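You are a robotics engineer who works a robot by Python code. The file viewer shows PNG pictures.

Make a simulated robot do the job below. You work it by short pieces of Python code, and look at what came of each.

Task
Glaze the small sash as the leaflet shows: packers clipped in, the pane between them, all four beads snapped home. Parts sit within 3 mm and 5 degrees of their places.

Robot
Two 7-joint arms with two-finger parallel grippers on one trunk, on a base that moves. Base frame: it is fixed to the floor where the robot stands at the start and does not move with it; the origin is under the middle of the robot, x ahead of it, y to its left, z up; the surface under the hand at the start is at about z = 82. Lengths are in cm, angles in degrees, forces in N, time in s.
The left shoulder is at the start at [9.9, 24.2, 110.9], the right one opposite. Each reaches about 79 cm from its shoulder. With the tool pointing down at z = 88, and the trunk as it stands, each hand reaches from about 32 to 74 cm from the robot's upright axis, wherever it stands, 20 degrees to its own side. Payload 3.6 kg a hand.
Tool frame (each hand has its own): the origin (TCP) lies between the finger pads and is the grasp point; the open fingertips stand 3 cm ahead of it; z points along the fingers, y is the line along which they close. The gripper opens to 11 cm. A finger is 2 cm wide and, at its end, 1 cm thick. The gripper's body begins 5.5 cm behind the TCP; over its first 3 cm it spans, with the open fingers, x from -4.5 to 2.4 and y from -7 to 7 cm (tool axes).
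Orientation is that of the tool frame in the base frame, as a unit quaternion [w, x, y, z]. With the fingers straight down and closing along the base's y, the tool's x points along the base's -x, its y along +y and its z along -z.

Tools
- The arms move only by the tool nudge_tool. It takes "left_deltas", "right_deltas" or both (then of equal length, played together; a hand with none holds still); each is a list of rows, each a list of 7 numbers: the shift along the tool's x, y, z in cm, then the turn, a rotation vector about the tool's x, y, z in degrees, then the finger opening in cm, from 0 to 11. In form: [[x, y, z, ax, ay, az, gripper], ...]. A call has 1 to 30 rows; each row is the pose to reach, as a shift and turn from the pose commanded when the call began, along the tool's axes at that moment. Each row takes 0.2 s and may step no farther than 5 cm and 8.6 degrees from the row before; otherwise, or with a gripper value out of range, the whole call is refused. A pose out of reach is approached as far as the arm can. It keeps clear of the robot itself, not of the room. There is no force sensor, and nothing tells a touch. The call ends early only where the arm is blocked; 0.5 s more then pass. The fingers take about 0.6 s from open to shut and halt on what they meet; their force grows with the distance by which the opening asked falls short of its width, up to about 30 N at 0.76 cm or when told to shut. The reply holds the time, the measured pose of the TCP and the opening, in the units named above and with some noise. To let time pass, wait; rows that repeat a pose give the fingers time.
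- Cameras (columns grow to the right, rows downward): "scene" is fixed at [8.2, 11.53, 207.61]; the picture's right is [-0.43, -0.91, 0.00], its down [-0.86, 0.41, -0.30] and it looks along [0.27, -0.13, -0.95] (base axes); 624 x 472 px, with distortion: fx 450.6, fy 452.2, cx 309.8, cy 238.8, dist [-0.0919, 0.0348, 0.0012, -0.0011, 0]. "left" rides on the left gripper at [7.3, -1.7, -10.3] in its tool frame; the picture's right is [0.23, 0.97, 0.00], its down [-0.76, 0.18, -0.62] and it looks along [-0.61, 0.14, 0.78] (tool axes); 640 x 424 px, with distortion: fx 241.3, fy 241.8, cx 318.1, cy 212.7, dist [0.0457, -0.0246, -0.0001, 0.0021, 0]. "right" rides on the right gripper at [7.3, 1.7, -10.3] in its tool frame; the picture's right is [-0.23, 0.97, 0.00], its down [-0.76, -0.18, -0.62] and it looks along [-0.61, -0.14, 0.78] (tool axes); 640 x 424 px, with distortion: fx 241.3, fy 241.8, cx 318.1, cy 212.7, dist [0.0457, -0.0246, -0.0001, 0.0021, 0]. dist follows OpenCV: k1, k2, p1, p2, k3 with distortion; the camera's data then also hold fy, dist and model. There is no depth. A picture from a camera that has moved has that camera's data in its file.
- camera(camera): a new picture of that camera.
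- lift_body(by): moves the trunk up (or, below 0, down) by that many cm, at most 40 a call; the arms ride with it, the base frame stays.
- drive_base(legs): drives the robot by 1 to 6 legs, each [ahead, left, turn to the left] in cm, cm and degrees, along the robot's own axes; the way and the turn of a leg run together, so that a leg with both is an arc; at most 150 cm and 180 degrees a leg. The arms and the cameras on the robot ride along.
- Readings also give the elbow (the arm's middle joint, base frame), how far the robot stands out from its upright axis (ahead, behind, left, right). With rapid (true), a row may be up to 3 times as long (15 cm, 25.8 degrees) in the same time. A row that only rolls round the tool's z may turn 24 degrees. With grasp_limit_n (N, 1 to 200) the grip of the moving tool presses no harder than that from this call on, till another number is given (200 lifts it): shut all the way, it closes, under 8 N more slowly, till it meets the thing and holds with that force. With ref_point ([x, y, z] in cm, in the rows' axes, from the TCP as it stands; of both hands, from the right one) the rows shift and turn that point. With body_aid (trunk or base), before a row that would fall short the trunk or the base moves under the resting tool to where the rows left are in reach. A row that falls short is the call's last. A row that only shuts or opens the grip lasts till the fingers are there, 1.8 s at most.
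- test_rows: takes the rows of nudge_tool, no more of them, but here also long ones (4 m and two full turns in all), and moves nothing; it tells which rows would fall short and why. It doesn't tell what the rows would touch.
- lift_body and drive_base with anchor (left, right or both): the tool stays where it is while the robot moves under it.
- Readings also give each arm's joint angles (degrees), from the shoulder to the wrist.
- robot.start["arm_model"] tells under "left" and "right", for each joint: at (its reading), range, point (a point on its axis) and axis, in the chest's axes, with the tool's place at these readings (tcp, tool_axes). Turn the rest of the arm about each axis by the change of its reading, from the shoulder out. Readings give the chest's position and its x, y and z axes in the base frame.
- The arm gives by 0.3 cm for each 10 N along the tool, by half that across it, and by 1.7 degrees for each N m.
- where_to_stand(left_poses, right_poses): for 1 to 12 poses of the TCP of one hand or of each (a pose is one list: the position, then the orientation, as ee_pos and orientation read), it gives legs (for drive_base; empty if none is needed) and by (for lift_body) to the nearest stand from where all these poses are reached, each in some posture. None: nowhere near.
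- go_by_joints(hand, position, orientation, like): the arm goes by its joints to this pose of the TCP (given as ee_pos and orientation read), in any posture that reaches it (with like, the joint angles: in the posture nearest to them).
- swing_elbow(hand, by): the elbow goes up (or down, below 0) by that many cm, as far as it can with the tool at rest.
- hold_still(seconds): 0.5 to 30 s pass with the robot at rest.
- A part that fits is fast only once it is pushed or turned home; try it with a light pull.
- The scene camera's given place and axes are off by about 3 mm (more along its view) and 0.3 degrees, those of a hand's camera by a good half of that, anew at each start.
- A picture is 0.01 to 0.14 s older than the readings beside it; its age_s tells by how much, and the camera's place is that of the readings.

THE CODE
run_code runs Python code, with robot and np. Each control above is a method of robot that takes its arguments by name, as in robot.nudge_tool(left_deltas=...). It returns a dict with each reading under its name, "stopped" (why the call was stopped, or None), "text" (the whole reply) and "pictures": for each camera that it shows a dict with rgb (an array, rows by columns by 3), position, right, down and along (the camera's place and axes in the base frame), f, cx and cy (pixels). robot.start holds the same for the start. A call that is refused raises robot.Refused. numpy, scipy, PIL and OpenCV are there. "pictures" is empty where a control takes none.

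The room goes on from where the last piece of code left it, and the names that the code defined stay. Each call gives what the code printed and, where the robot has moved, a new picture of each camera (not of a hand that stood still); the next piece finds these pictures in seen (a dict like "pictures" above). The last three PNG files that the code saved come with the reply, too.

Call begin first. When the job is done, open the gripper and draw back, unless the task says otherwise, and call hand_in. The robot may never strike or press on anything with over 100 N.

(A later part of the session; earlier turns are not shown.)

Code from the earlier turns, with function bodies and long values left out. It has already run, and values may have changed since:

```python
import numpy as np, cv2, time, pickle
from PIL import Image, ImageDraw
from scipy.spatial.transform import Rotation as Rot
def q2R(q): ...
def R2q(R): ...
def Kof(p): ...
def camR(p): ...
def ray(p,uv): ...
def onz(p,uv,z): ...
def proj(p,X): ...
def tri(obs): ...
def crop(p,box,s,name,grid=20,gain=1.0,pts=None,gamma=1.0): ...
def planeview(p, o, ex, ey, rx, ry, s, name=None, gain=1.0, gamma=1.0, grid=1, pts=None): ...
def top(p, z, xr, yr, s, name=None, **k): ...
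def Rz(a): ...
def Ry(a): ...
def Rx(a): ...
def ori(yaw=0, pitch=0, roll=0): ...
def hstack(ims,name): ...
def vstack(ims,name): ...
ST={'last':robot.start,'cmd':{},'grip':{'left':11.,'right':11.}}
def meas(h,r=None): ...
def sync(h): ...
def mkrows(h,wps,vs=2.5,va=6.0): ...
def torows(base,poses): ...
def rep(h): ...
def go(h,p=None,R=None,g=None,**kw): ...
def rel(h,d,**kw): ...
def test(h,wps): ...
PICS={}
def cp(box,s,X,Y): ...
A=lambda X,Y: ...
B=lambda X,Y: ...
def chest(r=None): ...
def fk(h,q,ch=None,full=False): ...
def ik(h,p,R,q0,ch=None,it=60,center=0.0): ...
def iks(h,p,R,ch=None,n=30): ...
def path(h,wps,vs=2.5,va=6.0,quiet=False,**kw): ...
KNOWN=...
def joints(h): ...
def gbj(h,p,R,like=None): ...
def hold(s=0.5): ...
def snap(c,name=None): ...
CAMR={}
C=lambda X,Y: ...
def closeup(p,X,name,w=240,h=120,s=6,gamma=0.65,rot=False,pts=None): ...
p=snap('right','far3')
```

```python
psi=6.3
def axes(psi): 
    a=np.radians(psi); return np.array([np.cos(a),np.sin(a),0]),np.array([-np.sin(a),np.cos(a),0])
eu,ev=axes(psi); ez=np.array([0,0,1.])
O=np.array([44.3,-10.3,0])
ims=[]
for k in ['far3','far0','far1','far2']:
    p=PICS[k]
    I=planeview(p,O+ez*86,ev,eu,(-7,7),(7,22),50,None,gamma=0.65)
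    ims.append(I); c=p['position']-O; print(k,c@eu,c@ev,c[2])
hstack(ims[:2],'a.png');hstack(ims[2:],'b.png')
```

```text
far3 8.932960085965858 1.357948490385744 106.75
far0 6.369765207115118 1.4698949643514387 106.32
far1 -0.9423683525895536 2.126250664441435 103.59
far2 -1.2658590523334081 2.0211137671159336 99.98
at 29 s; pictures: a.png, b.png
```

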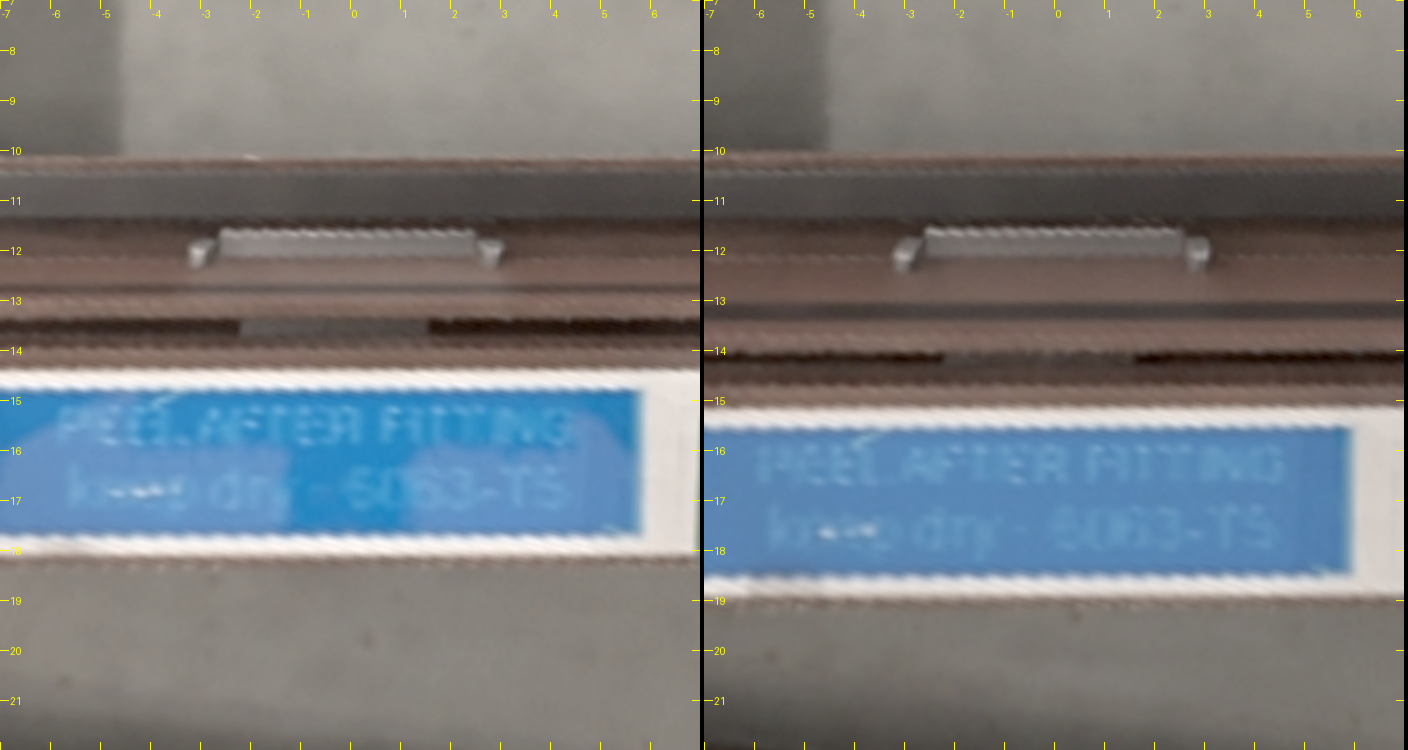

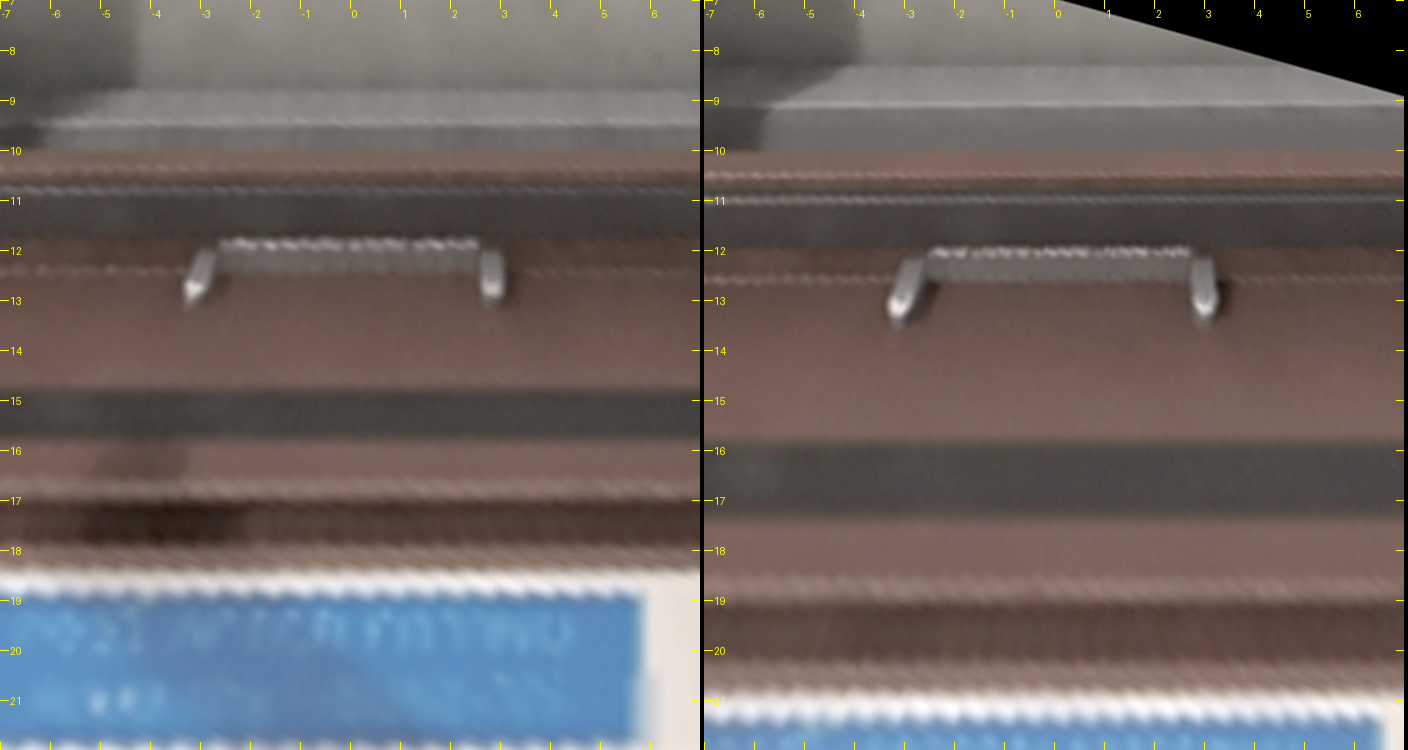

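```python
def line2d(cams,us,z0):
    A=np.zeros((2,2));b=np.zeros(2)
    for c,u in zip(cams,us):
        if u is None: continue
        d=np.array([u-c[0],z0-c[1]]);d/=np.linalg.norm(d);M=np.eye(2)-np.outer(d,d);A+=M;b+=M@c
    X=np.linalg.solve(A,b)
    res=[None if u is None else round(c[0]+(X[0]-c[0])*(z0-c[1])/(X[1]-c[1])-u,2) for c,u in zip(cams,us)]
    return X,[None if r is None else float(r) for r in res]
cams=[np.array([(PICS[k]['position']-O)@eu,PICS[k]['position'][2]]) for k in ['far3','far0','far1','far2']]
for nm,us in {'lip':[10.15,10.15,10.38,10.52],'lipbot':[None,10.05,10.0,10.0],'gasket in':[10.45,10.45,10.78,10.98],'gasket out':[11.35,11.35,11.75,11.95],'clip front':[11.62,11.62,11.87,12.03],'wall bottom':[12.12,12.12,12.42,12.6],
 'band bot':[12.7,13.05,14.8,15.8],'band top':[12.85,13.38,15.75,17.35],'wall top':[13.1,13.7,16.6,18.6],'groove in':[13.38,14.02,17.0,19.05],'groove out':[13.95,14.68,17.9,20.25],'white':[14.4,15.15,18.45,20.85],'blue':[14.8,15.55,18.88,21.35],'white end':[18.1,18.9,None,None],'post':[12.05,12.15,12.8,13.2]}.items():
    print(nm,*line2d(cams,us,86))
```

```text
lip [10.09 86.48] [-0.03, 0.03, 0.02, -0.03]
lipbot [10.06 85.91] [None, -0.0, 0.01, -0.01]
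gasket in [10.36 86.67] [-0.04, 0.05, 0.03, -0.04]
gasket out [11.22 86.75] [-0.05, 0.05, 0.01, -0.02]
clip front [11.52 86.5 ] [-0.03, 0.03, 0.02, -0.03]
wall bottom [12.   86.58] [-0.04, 0.04, 0.02, -0.03]
band bot [12.11 89.  ] [-0.05, 0.06, 0.0, -0.02]
band top [12.07 89.93] [-0.05, 0.05, 0.05, -0.08]
wall top [12.14 90.51] [-0.07, 0.08, 0.05, -0.08]
groove in [12.35 90.58] [-0.06, 0.07, 0.03, -0.06]
groove out [12.74 90.85] [-0.05, 0.05, 0.05, -0.07]
white [13.08 90.89] [-0.05, 0.05, 0.03, -0.05]
blue [13.38 90.9 ] [-0.05, 0.06, 0.03, -0.06]
white end [16.08 90.58] [-0.0, 0.0, None, None]
post [11.82 87.3 ] [-0.04, 0.04, 0.03, -0.04]
at 29 s; pictures: none, as the robot has not moved
```

```python
def F(u,v,z): return O+eu*u+ev*v+ez*z
def reach(h,wps):
    poses=mkrows(h,wps,vs=12,va=30)
    r=robot.test_rows(**{h+'_deltas':torows(ST['cmd'][h],poses)})
    ok='every row is in reach' in r['text']
    if not ok: print(r['text'])
    return ok
def sgo(h,p=None,R=None,g=None,**kw):
    if not reach(h,[(p,R,g)]): raise RuntimeError('not reachable')
    return go(h,p,R,g,**kw)
sgo('right',F(0,-4,104),ori(6.3-90,0),va=8); hold(); snap('right','rt0')
sgo('right',F(0,-17,95.5),ori(6.3-90,0)); hold(); p=snap('right','rt1');closeup(p,F(0,-16,87),'c0.png')
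sgo('right',F(0,-15,95.5),ori(6.3-90,30)); hold(); p=snap('right','rt2');closeup(p,F(0,-16,87),'c1.png')
print(joints('right'))
crop(PICS['rt0'],(0,0,640,260),2.4,'c2.png',grid=40,gamma=.7)
```

```text
right t 31.7 pos [ 44.86 -14.13 103.95] err [ 0.12  0.15 -0.05] rot err [-0.07 -0.25  0.02] w 10.99
right t 34.0 pos [ 46.28 -27.12  95.41] err [ 0.11  0.08 -0.09] rot err [ 0.09 -0.08  0.02] w 10.99
c0.png box (196, 71)
right t 35.9 pos [ 45.87 -24.99  95.45] err [-0.08  0.22 -0.05] rot err [-0.02 -0.33 -0.  ] w 10.99
c1.png box (187, 38)
[ 137.9   32.5 -129.4  118.5 -117.9  107.8  -56.4]
at 36 s; pictures: scene, right, c0.png, c1.png, c2.png
```

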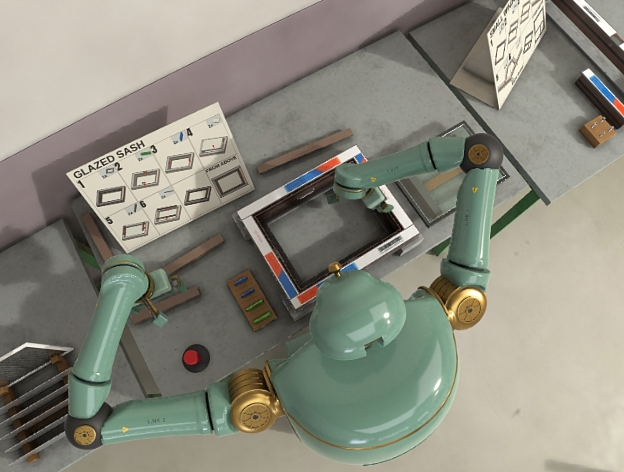

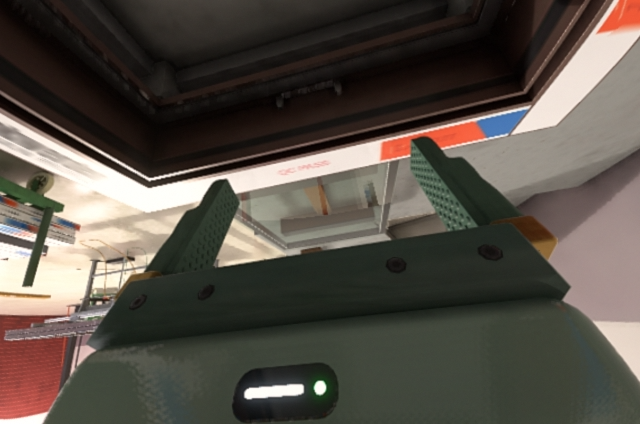

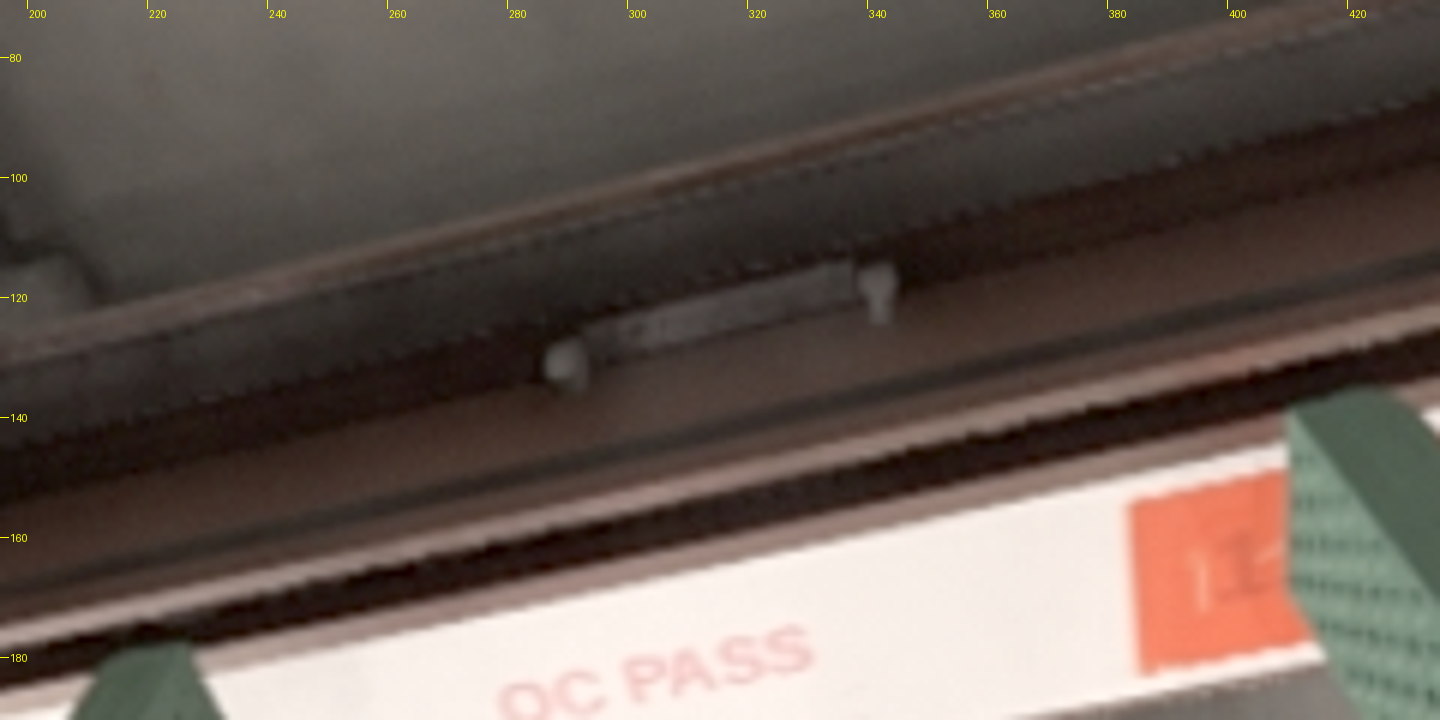

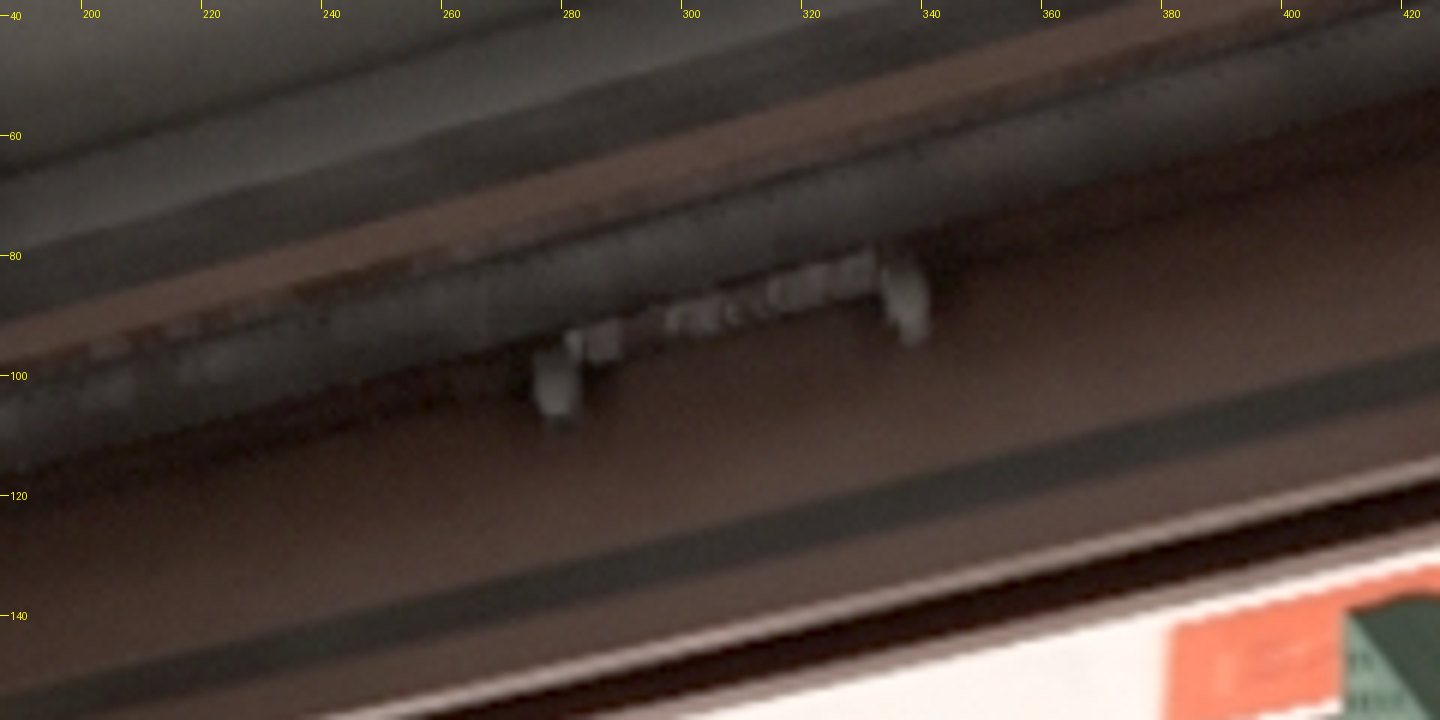

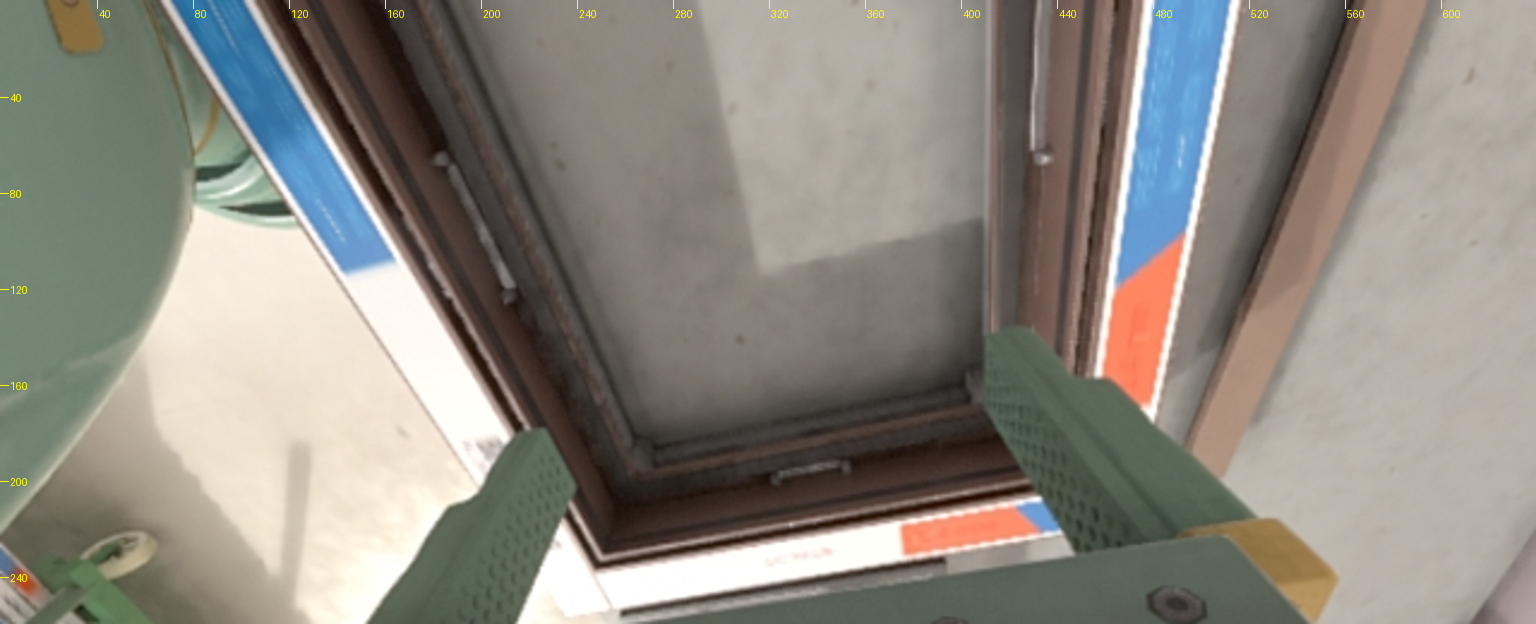

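```python
sgo('right',F(2,-4,104),ori(6.3-90,0))
def drive(legs,**kw):
    r=robot.drive_base(legs=legs,**kw); ST['last']=r
    for k in r:
        if k not in KNOWN: print('NOTE',k,':',r[k])
    print('stopped',r['stopped'],'base',r['robot x, y, heading']); hold(); sync('left');sync('right'); return r
drive([[-8,0,0]])
print(meas('right')[0],meas('left')[0])
sgo('right',F(0,-4,104),ori(6.3-90,0)); hold(); p=snap('right','rt0b')
a=planeview(PICS['rt0'],O+ez*90.8,ev,eu,(-22,2),(-18,18),25,None,gamma=.7,grid=2)
b=planeview(p,O+ez*90.8,ev,eu,(-22,2),(-18,18),25,None,gamma=.7,grid=2)
hstack([a,b],'a.png')
```

```text
right t 38.3 pos [ 47.   -13.83 103.99] err [ 0.27  0.23 -0.01] rot err [0.   0.   0.02] w 10.99
stopped None base [-8.34, -0.05, -0.2]
[ 39.02 -13.8  103.91] [ 32.08  36.01 106.12]
right t 41.7 pos [ 44.62 -14.23 104.18] err [-0.12  0.05  0.18] rot err [0.   0.   0.02] w 10.99
at 42 s; pictures: scene, right, left, a.png
```

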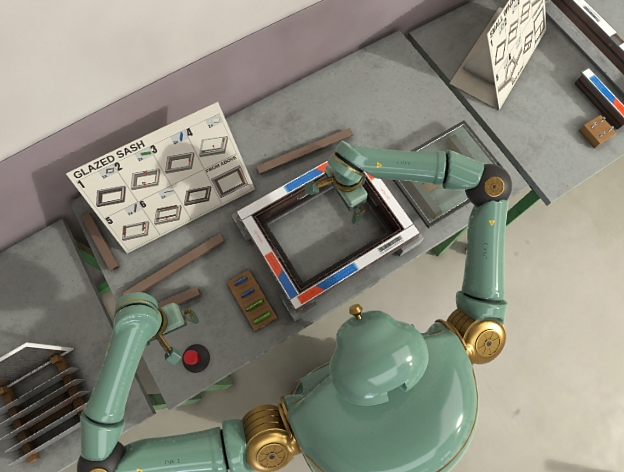

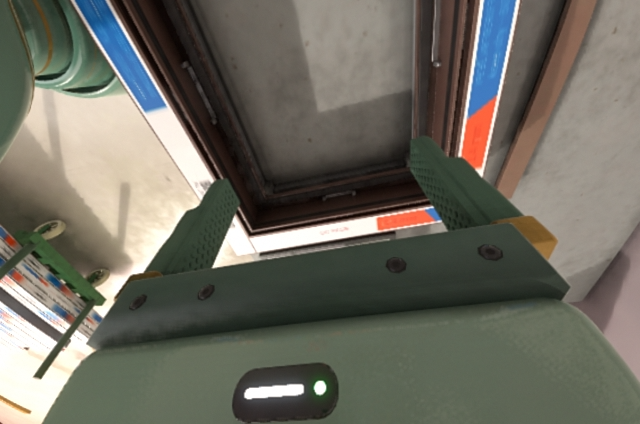

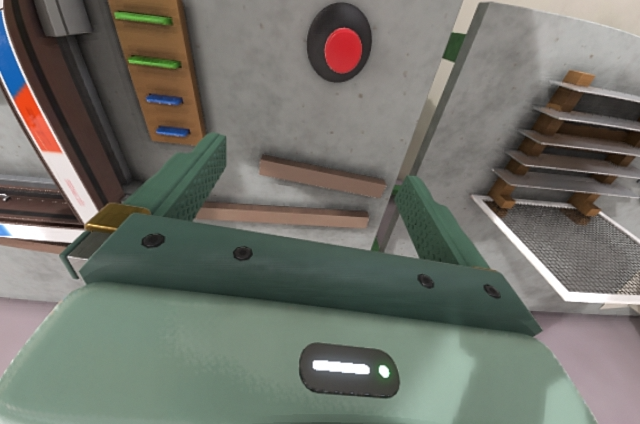

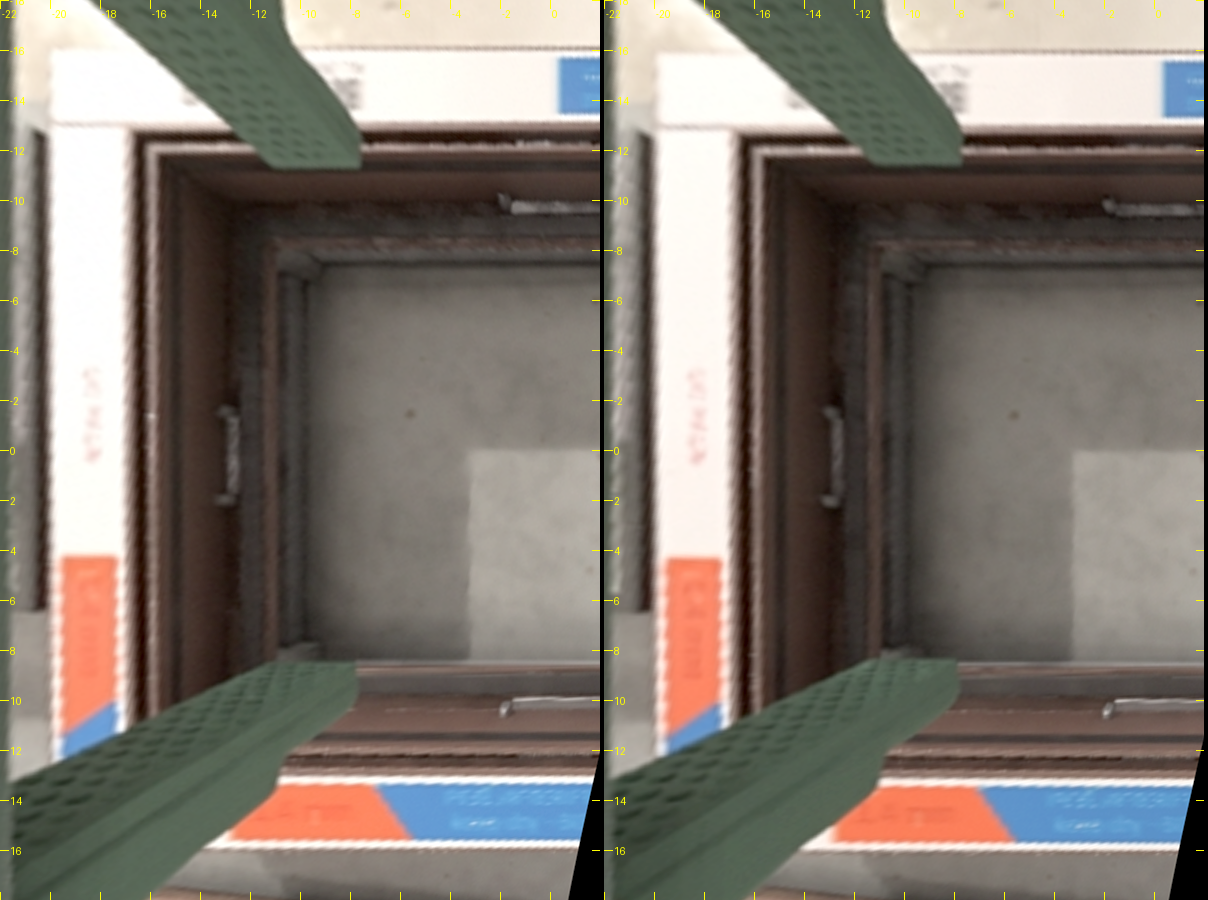

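```python
ps_=[snap('right') for i in range(4)]
for p in ps_: print(p['position'],np.round(p['along'],4),np.round(p['right'],4))
for i in range(4):
    r=hold(); print(r['right_ee_pos'],r['right_orientation'],r['right_joint angles'],r['right_width'])
sgo('right',F(-2,0,104),ori(6.3-180,0),va=8); hold(); snap('right','nr0')
sgo('right',F(-12,0,95.5),ori(6.3-180,5)); hold(); p=snap('right','nr1');closeup(p,F(-12,0,87),'c0.png')
print(joints('right'))
sgo('right',F(0,4,104),ori(6.3-270,0),va=8); hold(); snap('right','lf0')
sgo('right',F(0,16,95.5),ori(6.3-270,5)); hold(); p=snap('right','lf1');closeup(p,F(0,16,87),'c1.png')
print(joints('right'))
```

```text
[ 45.51  -6.72 114.31] [-0.07 -0.62 -0.78] [ 0.99 -0.12  0.  ]
[ 45.51  -6.72 114.31] [-0.07 -0.62 -0.78] [ 0.99 -0.12  0.  ]
[ 45.51  -6.72 114.31] [-0.07 -0.62 -0.78] [ 0.99 -0.12  0.  ]
[ 45.51  -6.72 114.31] [-0.07 -0.62 -0.78] [ 0.99 -0.12  0.  ]
[44.61, -14.19, 104.2] [0.0, 0.667, 0.745, 0.0] [132.9, 29.9, -109.1, 93.7, -97.0, 103.6, -70.2] 10.99
[44.61, -14.19, 104.2] [0.0, 0.667, 0.745, 0.0] [132.9, 29.9, -109.1, 93.7, -97.0, 103.6, -70.2] 10.99
[44.61, -14.19, 104.2] [0.0, 0.667, 0.745, 0.0] [132.9, 29.9, -109.1, 93.7, -97.0, 103.6, -70.2] 10.99
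[44.61, -14.19, 104.2] [0.0, 0.667, 0.745, 0.0] [132.9, 29.9, -109.1, 93.7, -97.0, 103.6, -70.2] 10.99
right t 47.0 pos [ 42.17 -10.4  104.17] err [-0.14  0.12  0.17] rot err [-0.11 -0.12 -0.34] w 10.99
right t 49.1 pos [ 31.98 -11.46  95.33] err [-0.39  0.16 -0.17] rot err [-0.18 -0.3  -0.21] w 10.99
c0.png box (198, 66)
[ 121.7   34.  -103.2  121.8 -102.7   97.2   48.4]
right t 52.4 pos [ 43.88  -6.2  104.12] err [0.02 0.12 0.12] rot err [-0.  -0.  -0.3] w 10.99
right t 54.6 pos [42.49  5.72 95.75] err [-0.05  0.12  0.25] rot err [-0.37 -0.04 -0.21] w 10.99
c1.png box (194, 70)
[ 112.6    3.7  -95.4   80.8 -108.4   99.   129.8]
at 55 s; pictures: scene, right, c0.png, c1.png
```

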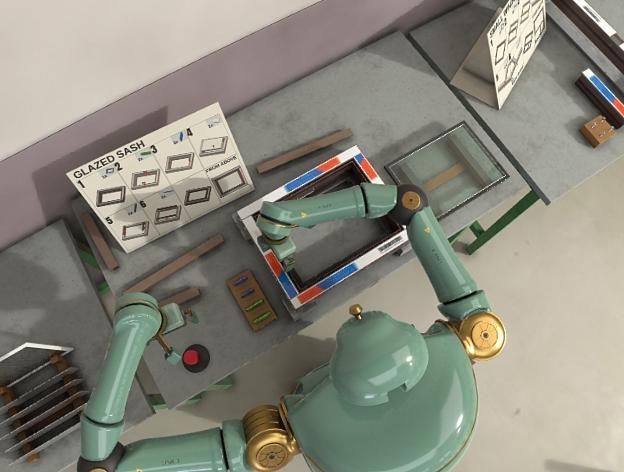

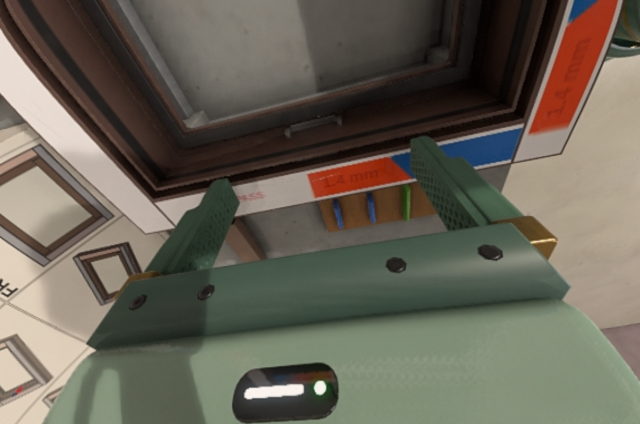

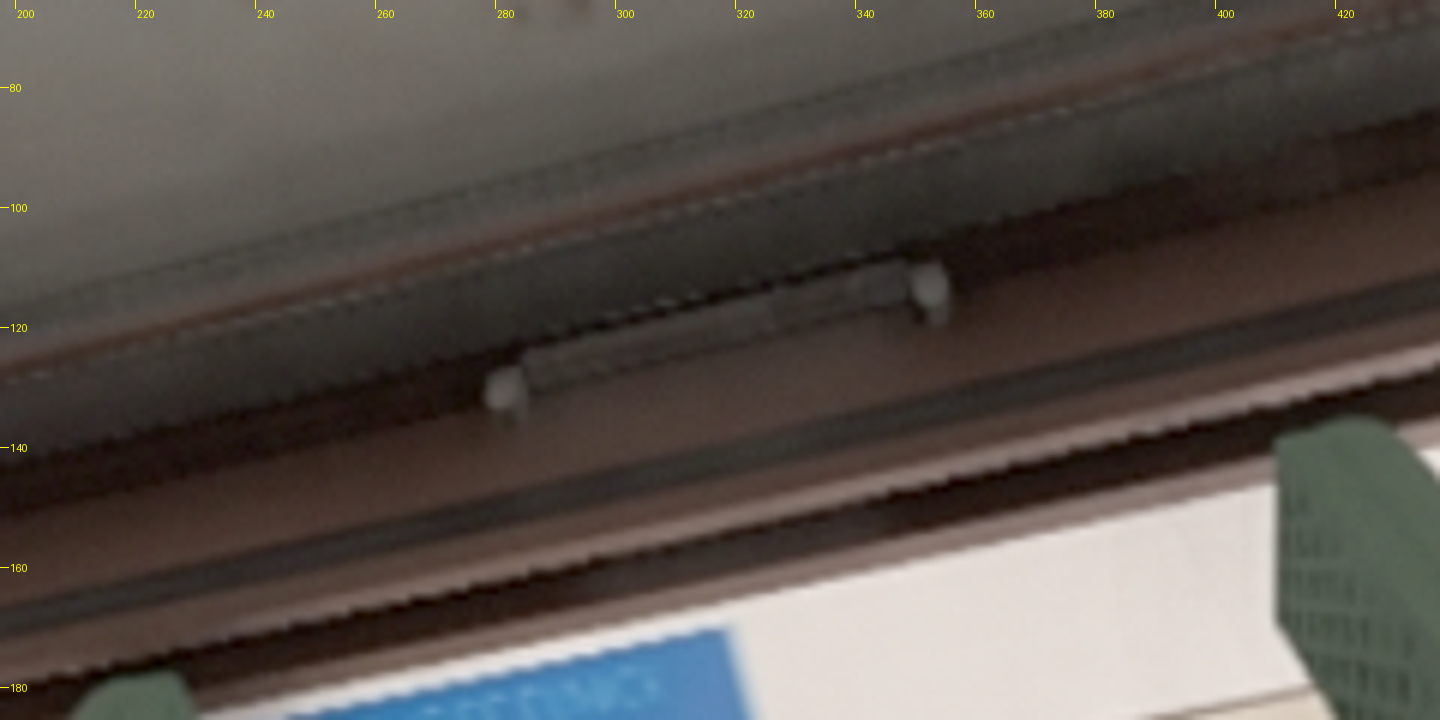

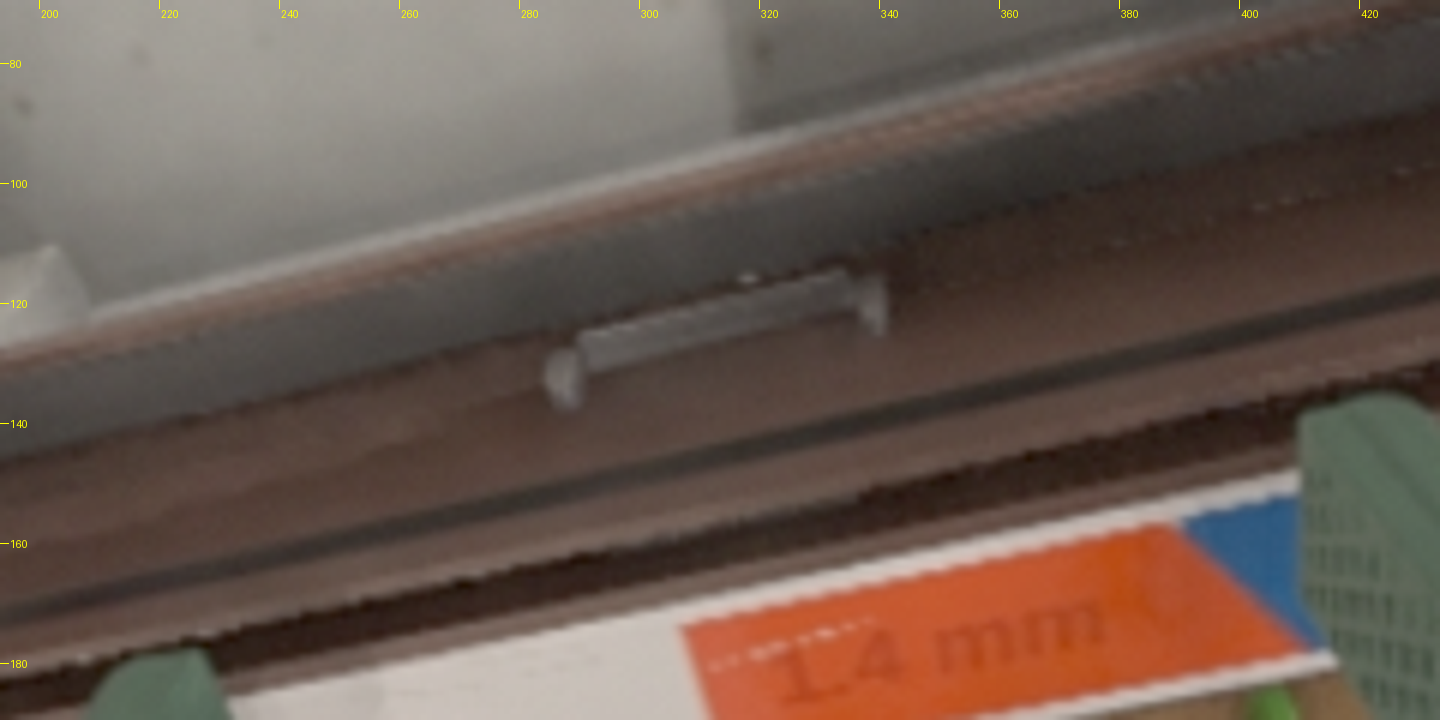

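```python
def snap(c,name=None):
    r=robot.camera(camera=c); p=r['pictures'][c]; p['cam']=c
    if c!='scene':
        p['read']=meas(c); p['w']=ST['last'][c+'_width']; p['cmd']=ST['cmd'][c]; p['q']=joints(c)
    if name: PICS[name]=p
    return p
def view(h,name,p=None,R=None,g=None,**kw):
    sgo(h,p,R,g,quiet=True,**kw); hold(); rep(h); q=snap(h,name)
    P_,R_=q['read']; print('   cam in tool',R_.T@(q['position']-P_), Rot.from_matrix((R_.T@camR(q))@CAMR[h].T).as_rotvec(degrees=True),'q',joints(h))
    return q
view('right','rA',F(0,6,106),ori(6.3-225,0))
view('right','rB',F(0,0,106),ori(6.3-135,0))
view('right','rC',F(0,-2,106),ori(6.3-60,-10))
view('right','rD',[38,-45,108],ori(-75,0))
view('left','lA',F(0,4,106),ori(6.3,0))
view('left','lB',F(0,0,104),ori(6.3-45,0))
view('left','lC',F(0,-4,104),ori(6.3-90,0))
view('left','lD',F(-2,0,104),ori(6.3-135,0))
view('left','lE',F(-2,0,104),ori(6.3-180,0))
```

```text
right t 57.7 pos [ 43.61  -4.24 106.11] err [-0.03  0.1   0.11] rot err [-0.18 -0.18  0.06] w 10.99
   cam in tool [  7.13   1.68 -10.14] [ 0.14 -0.1   0.1 ] q [ 128.8   15.6  -99.3   85.1 -100.8  110.    70.8]
right t 61.5 pos [ 44.12 -10.16 106.03] err [-0.18  0.14  0.03] rot err [0.1  0.05 0.14] w 10.99
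   cam in tool [  7.27   1.64 -10.3 ] [ 0.08 -0.15  0.09] q [ 132.3   24.4 -104.7   90.2  -97.7  107.3  -23.6]
right t 65.1 pos [ 44.45 -12.24 106.03] err [-0.07  0.05  0.03] rot err [-0.08 -0.3  -0.17] w 10.99
   cam in tool [  7.33   1.68 -10.25] [ 0.12  0.02 -0.06] q [ 129.9   29.6 -103.6   87.9  -91.4  106.4 -104.2]
right t 68.8 pos [ 37.87 -44.81 108.04] err [-0.13  0.19  0.04] rot err [ 0.    0.   -0.14] w 10.99
   cam in tool [  7.18   1.74 -10.17] [ 0.1  -0.03  0.01] q [ 151.8   71.5 -120.6   96.1 -122.4  132.1 -130.6]
left t 73.3 pos [ 43.78  -6.16 105.91] err [-0.08  0.16 -0.09] rot err [ 0.02 -0.34  0.12] w 11.01
   cam in tool [  7.27  -1.81 -10.45] [0.2  0.11 0.01] q [ 127.2   -3.3  -98.3   66.3  151.9 -111.3  110.7]
left t 75.7 pos [ 44.29 -10.25 103.98] err [-0.01  0.05 -0.02] rot err [0.04 0.11 0.06] w 11.01
   cam in tool [  7.19  -1.62 -10.32] [ 0.1  -0.06 -0.04] q [ 118.   -11.5  -87.8   55.4  144.  -120.7   70.6]
left t 78.3 pos [ 44.79 -14.28 103.91] err [ 0.05 -0.   -0.09] rot err [0.24 0.09 0.02] w 11.01
   cam in tool [  7.38  -1.73 -10.27] [ 0.16 -0.03 -0.13] q [ 113.7  -23.6  -76.8   37.3  135.9 -129.8   25.1]
left t 80.8 pos [ 42.32 -10.49 104.05] err [0.01 0.03 0.05] rot err [-0.1  -0.05  0.14] w 11.01
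   cam in tool [  7.18  -1.74 -10.4 ] [ 0.13  0.1  -0.06] q [ 107.7  -11.8  -70.5   62.2  138.6 -139.1   -1.3]
left t 83.3 pos [ 42.39 -10.53 104.11] err [ 0.08 -0.01  0.11] rot err [ 0.    0.   -0.11] w 11.01
   cam in tool [  7.21  -1.79 -10.27] [ 0.12 -0.09 -0.1 ] q [ 108.1  -11.8  -71.4   61.7  138.6 -137.8  -47.6]
at 83 s; pictures: scene, right, left
```

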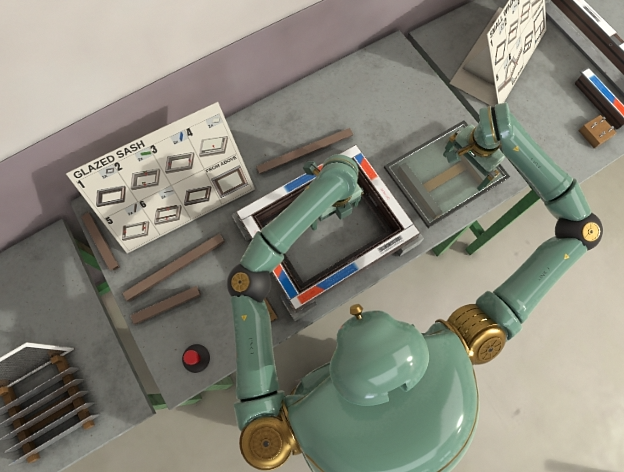

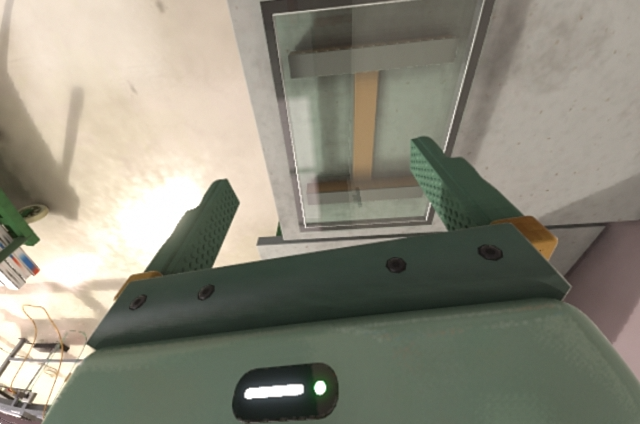

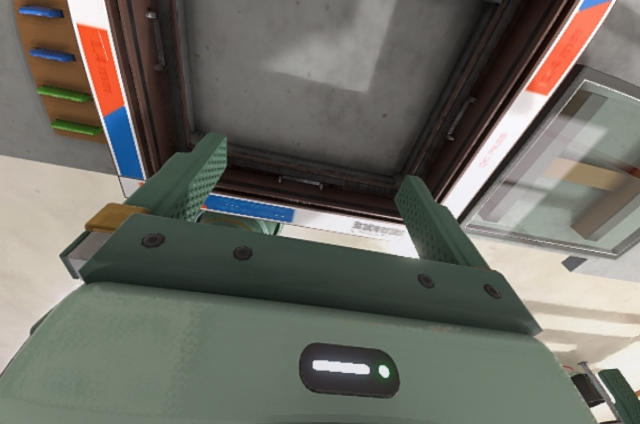

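```python
view('left','lF',F(-11,0,96),ori(6.3-180,15))
view('left','lG',F(0,4,104),ori(6.3-225,0))
view('left','lH',F(0,6,104),ori(6.3-270,0))
view('left','lI',F(0,15,96),ori(6.3-270,15))
view('left','lJ',F(0,15,96),ori(6.3-270,35))
pickle.dump(PICS,open('pics.pkl','wb'))
ims=[planeview(PICS[k],O+ez*90.8,-ev,-eu,(-22,22),(-18,18),16,None,gamma=.8,grid=4) for k in ['lA','lC','lE','lH']]
vstack([hstack(ims[:2],'x.png'),hstack(ims[2:],'x.png')],'a.png')
import os; os.remove('x.png')
```

```text
left t 85.2 pos [ 33.52 -11.58  96.06] err [ 0.15 -0.07  0.06] rot err [ 0.13 -0.03 -0.07] w 11.01
   cam in tool [  7.24  -1.69 -10.2 ] [ 0.19  0.16 -0.24] q [  96.8   -8.8  -75.9   76.7  142.1 -129.   -40.2]
left t 87.7 pos [ 43.9   -6.45 103.97] err [ 0.04 -0.13 -0.03] rot err [ 0.29 -0.22  0.16] w 11.01
   cam in tool [  7.3   -1.6  -10.42] [ 0.13 -0.08 -0.01] q [ 106.2   -5.4  -69.5   67.3  140.6 -142.4  -90.5]
left t 90.1 pos [ 43.69  -4.3  104.08] err [0.05 0.04 0.08] rot err [-0.16 -0.01 -0.14] w 11.01
   cam in tool [  7.35  -1.63 -10.35] [ 0.07 -0.09 -0.22] q [ 106.1   -0.9  -70.2   72.4  142.2 -141.6 -135.2]
left t 92.1 pos [42.78  4.69 96.05] err [0.13 0.08 0.05] rot err [-0.11 -0.08 -0.18] w 11.01
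   cam in tool [  7.19  -1.67 -10.26] [ 0.1   0.01 -0.01] q [ 104.5   10.4  -85.5   85.8  144.  -141.4 -133.7]
left t 93.8 pos [42.73  4.68 96.03] err [0.08 0.07 0.03] rot err [-0.05 -0.08 -0.12] w 11.01
   cam in tool [  7.23  -1.64 -10.35] [0.1  0.07 0.06] q [ 117.1   -2.9 -108.7   73.5  158.3 -142.6 -136.6]
at 94 s; pictures: scene, left, a.png
```

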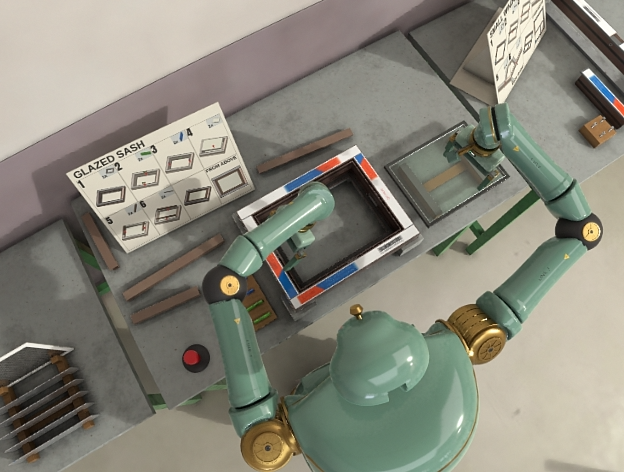

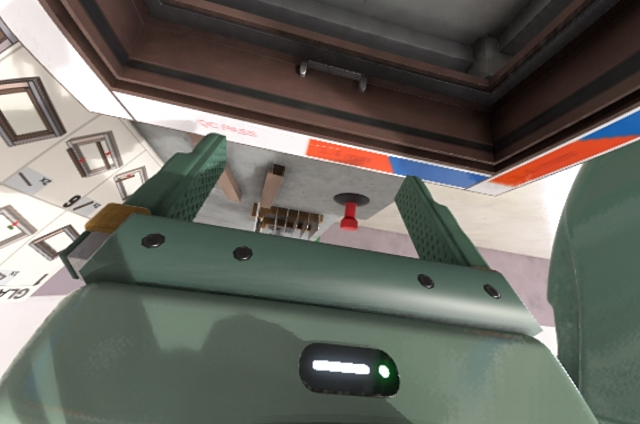

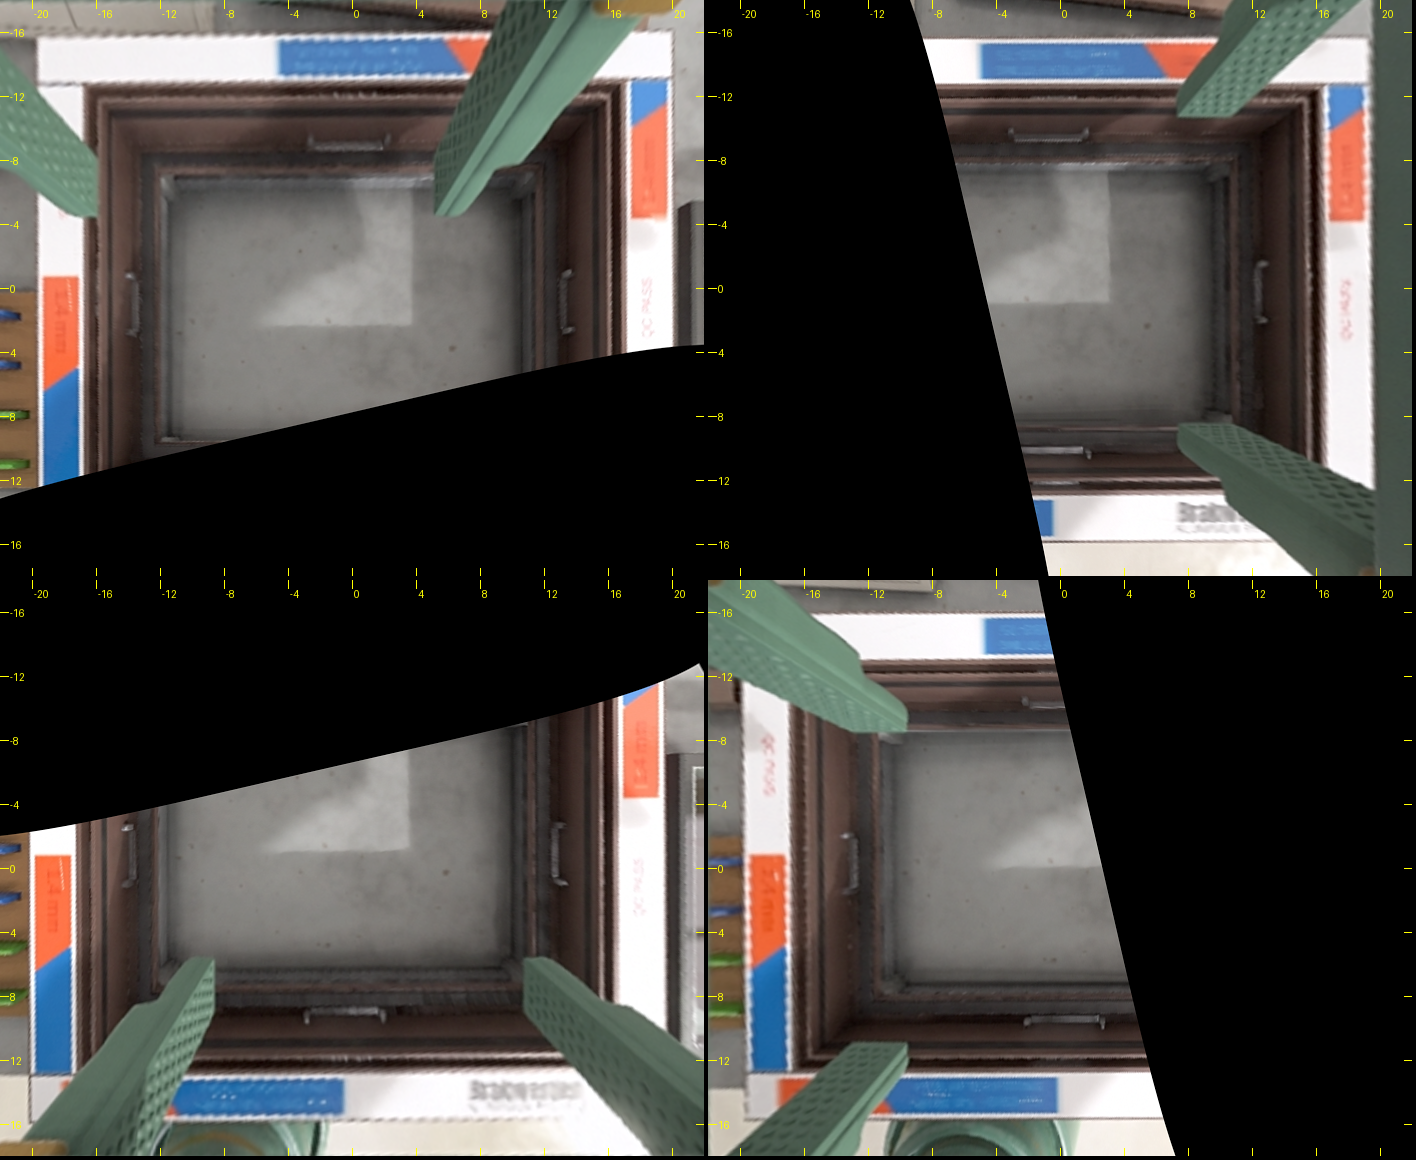

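```python
from scipy import ndimage as ndi
def gripmask(p):
    im=p['rgb'].astype(float); m=np.zeros(im.shape[:2],np.uint8)
    if p['cam']=='left':
        polys=[[(0,424),(0,290),(55,240),(90,200),(130,185),(160,155),(205,126),(232,130),(232,185),(205,220),(410,232),(388,195),(402,170),(425,170),(445,198),(500,262),(550,325),(640,400),(640,424)]]
    else:
        polys=[[(0,424),(80,330),(120,270),(175,205),(212,172),(235,172),(246,203),(222,258),(432,226),(404,168),(404,132),(435,132),(475,158),(530,212),(565,235),(580,290),(640,350),(640,424)]]
    for q in polys: cv2.fillPoly(m,[np.array(q,np.int32)],1)
    return m
names=[k for k in PICS if PICS[k].get('cam') in('left','right') and k not in('leaf1','leafc0','leafc1','leafc2','rack1','pane1','fr0','fr1','rD')]
print(names)
# edge: axis(0=u,1=v), nominal, range, side of colour (+1: colour on larger side)
EDG=[(0,13.35,(-11,4),1),(0,15.7,(-11,4),-1),(1,4.7,(13.8,15.2),-1),(1,-13.0,(13.8,15.2),1),
     (0,-13.3,(1.2,16),-1),(0,-15.6,(1.2,16),1),(1,0.4,(-15.2,-13.8),1),(1,17.7,(-15.2,-13.8),-1),
     (1,17.3,(-12,0),1),(1,19.6,(-12,0),-1),(0,0.8,(17.8,19.2),-1),
     (1,-17.3,(5,12),-1),(1,-19.6,(5,12),1),(0,4.3,(-19.2,-17.8),1)]
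def samp(im,uv): return ndi.map_coordinates(im,[uv[:,1],uv[:,0]],order=3,mode='nearest',prefilter=False)
EO=[]
for k in names:
    p=PICS[k]; im=p['rgb'].astype(float); m=gripmask(p)
    G=ndi.spline_filter(im@np.array([.3,.59,.11])); Sat=im.max(2)-im.min(2); Sat=ndi.spline_filter(Sat)
    for ei,(ax,val,rg,side) in enumerate(EDG):
        for t in np.arange(rg[0],rg[1]+.01,1.0 if rg[1]-rg[0]>3 else 0.35):
            s=np.linspace(-0.9,0.9,91)
            X=np.array([F(val+a*side,t,90.8) if ax==0 else F(t,val+a*side,90.8) for a in s])
            uv=proj(p,X)
            if uv.min()<3 or uv[:,0].max()>636 or uv[:,1].max()>420: continue
            if m[uv[:,1].astype(int),uv[:,0].astype(int)].any(): continue
            if np.linalg.norm(uv[0]-[318,212])>300: continue
            L=np.linalg.norm(uv[0]-uv[-1])/1.8
            if L<6: continue
            sa=samp(Sat,uv);g=samp(G,uv)
            if sa[-12:].mean()<60 : continue
            ds=np.gradient(ndi.gaussian_filter1d(sa,2)); i0=np.argmax(ds)
            dg=-np.gradient(g); lo,hi=max(1,i0-8),min(89,i0+9); i=lo+np.argmax(dg[lo:hi])
            if i<8 or i>82 or dg[i]<=0: continue
            w=np.clip(dg[i-5:i+6]-0.5*dg[i],0,None); ii=(w*np.arange(i-5,i+6)).sum()/w.sum()
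            pt=np.array([np.interp(ii,np.arange(91),uv[:,j]) for j in(0,1)])
            EO.append((k,ei,pt))
print(len(EO))
# specks
SP={}
for k in names:
    p=PICS[k]; I=np.array(planeview(p,O+ez*82,ev,eu,(-13,13),(-9,9),30,None,grid=0)).astype(float).mean(2)
    d=ndi.gaussian_filter(I,7)-ndi.gaussian_filter(I,2.5); d/=ndi.gaussian_filter(I,7)+5
    mx=(d==ndi.maximum_filter(d,15))&(d>0.022); m=gripmask(p); out=[]
    for y,x in zip(*np.nonzero(mx)):
        if min(y,x)<16 or y>I.shape[0]-17 or x>I.shape[1]-17: continue
        Hxx=d[y,x+2]-2*d[y,x]+d[y,x-2];Hyy=d[y+2,x]-2*d[y,x]+d[y-2,x];Hxy=(d[y+2,x+2]+d[y-2,x-2]-d[y+2,x-2]-d[y-2,x+2])/4
        det=Hxx*Hyy-Hxy**2
        if det<=0 or (Hxx+Hyy)**2/det>5.5: continue
        if np.ptp(ndi.gaussian_filter(I[y-15:y+16,x-15:x+16],3))>0.3*I[y,x]: continue
        off=-np.linalg.solve([[Hxx,Hxy],[Hxy,Hyy]],[(d[y,x+2]-d[y,x-2])/2,(d[y+2,x]-d[y-2,x])/2])*2
        v=-13+(x+off[0]+.5)/30;u=-9+(y+off[1]+.5)/30
        X=F(u,v,82);uv=proj(p,X)[0]
        c=p['position'];Y=X+(c-X)*(4.5/(c[2]-82))-O
        Y2=X+(c-X)*(1.5/(c[2]-82))-O
        if abs(Y@eu)>9.7 or abs(Y@ev)>13.7: continue
        if uv.min()<4 or uv[0]>635 or m[int(uv[1]),int(uv[0])]: continue
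        out.append((u,v,uv,d[y,x]))
    SP[k]=out
print({k:len(v) for k,v in SP.items()})
I=Image.new('RGB',(1300,900));D=ImageDraw.Draw(I)
for k,v in SP.items():
    for u,w,uv,s in v: D.ellipse([(w+13)*50-2,(u+9)*50-2,(w+13)*50+2,(u+9)*50+2],fill=(255,80,80) if PICS[k]['cam']=='left' else (80,255,80))
I.save('a.png')
```

```text
['far0', 'far1', 'far2', 'far3', 'rt0', 'rt1', 'rt2', 'rt0b', 'nr0', 'nr1', 'lf0', 'lf1', 'rA', 'rB', 'rC', 'lA', 'lB', 'lC', 'lD', 'lE', 'lF', 'lG', 'lH', 'lI', 'lJ']
927
{'far0': 3, 'far1': 9, 'far2': 2, 'far3': 8, 'rt0': 20, 'rt1': 6, 'rt2': 2, 'rt0b': 22, 'nr0': 21, 'nr1': 7, 'lf0': 20, 'lf1': 4, 'rA': 23, 'rB': 23, 'rC': 27, 'lA': 28, 'lB': 33, 'lC': 25, 'lD': 40, 'lE': 28, 'lF': 5, 'lG': 28, 'lH': 21, 'lI': 3, 'lJ': 0}
at 94 s; pictures: a.png
```

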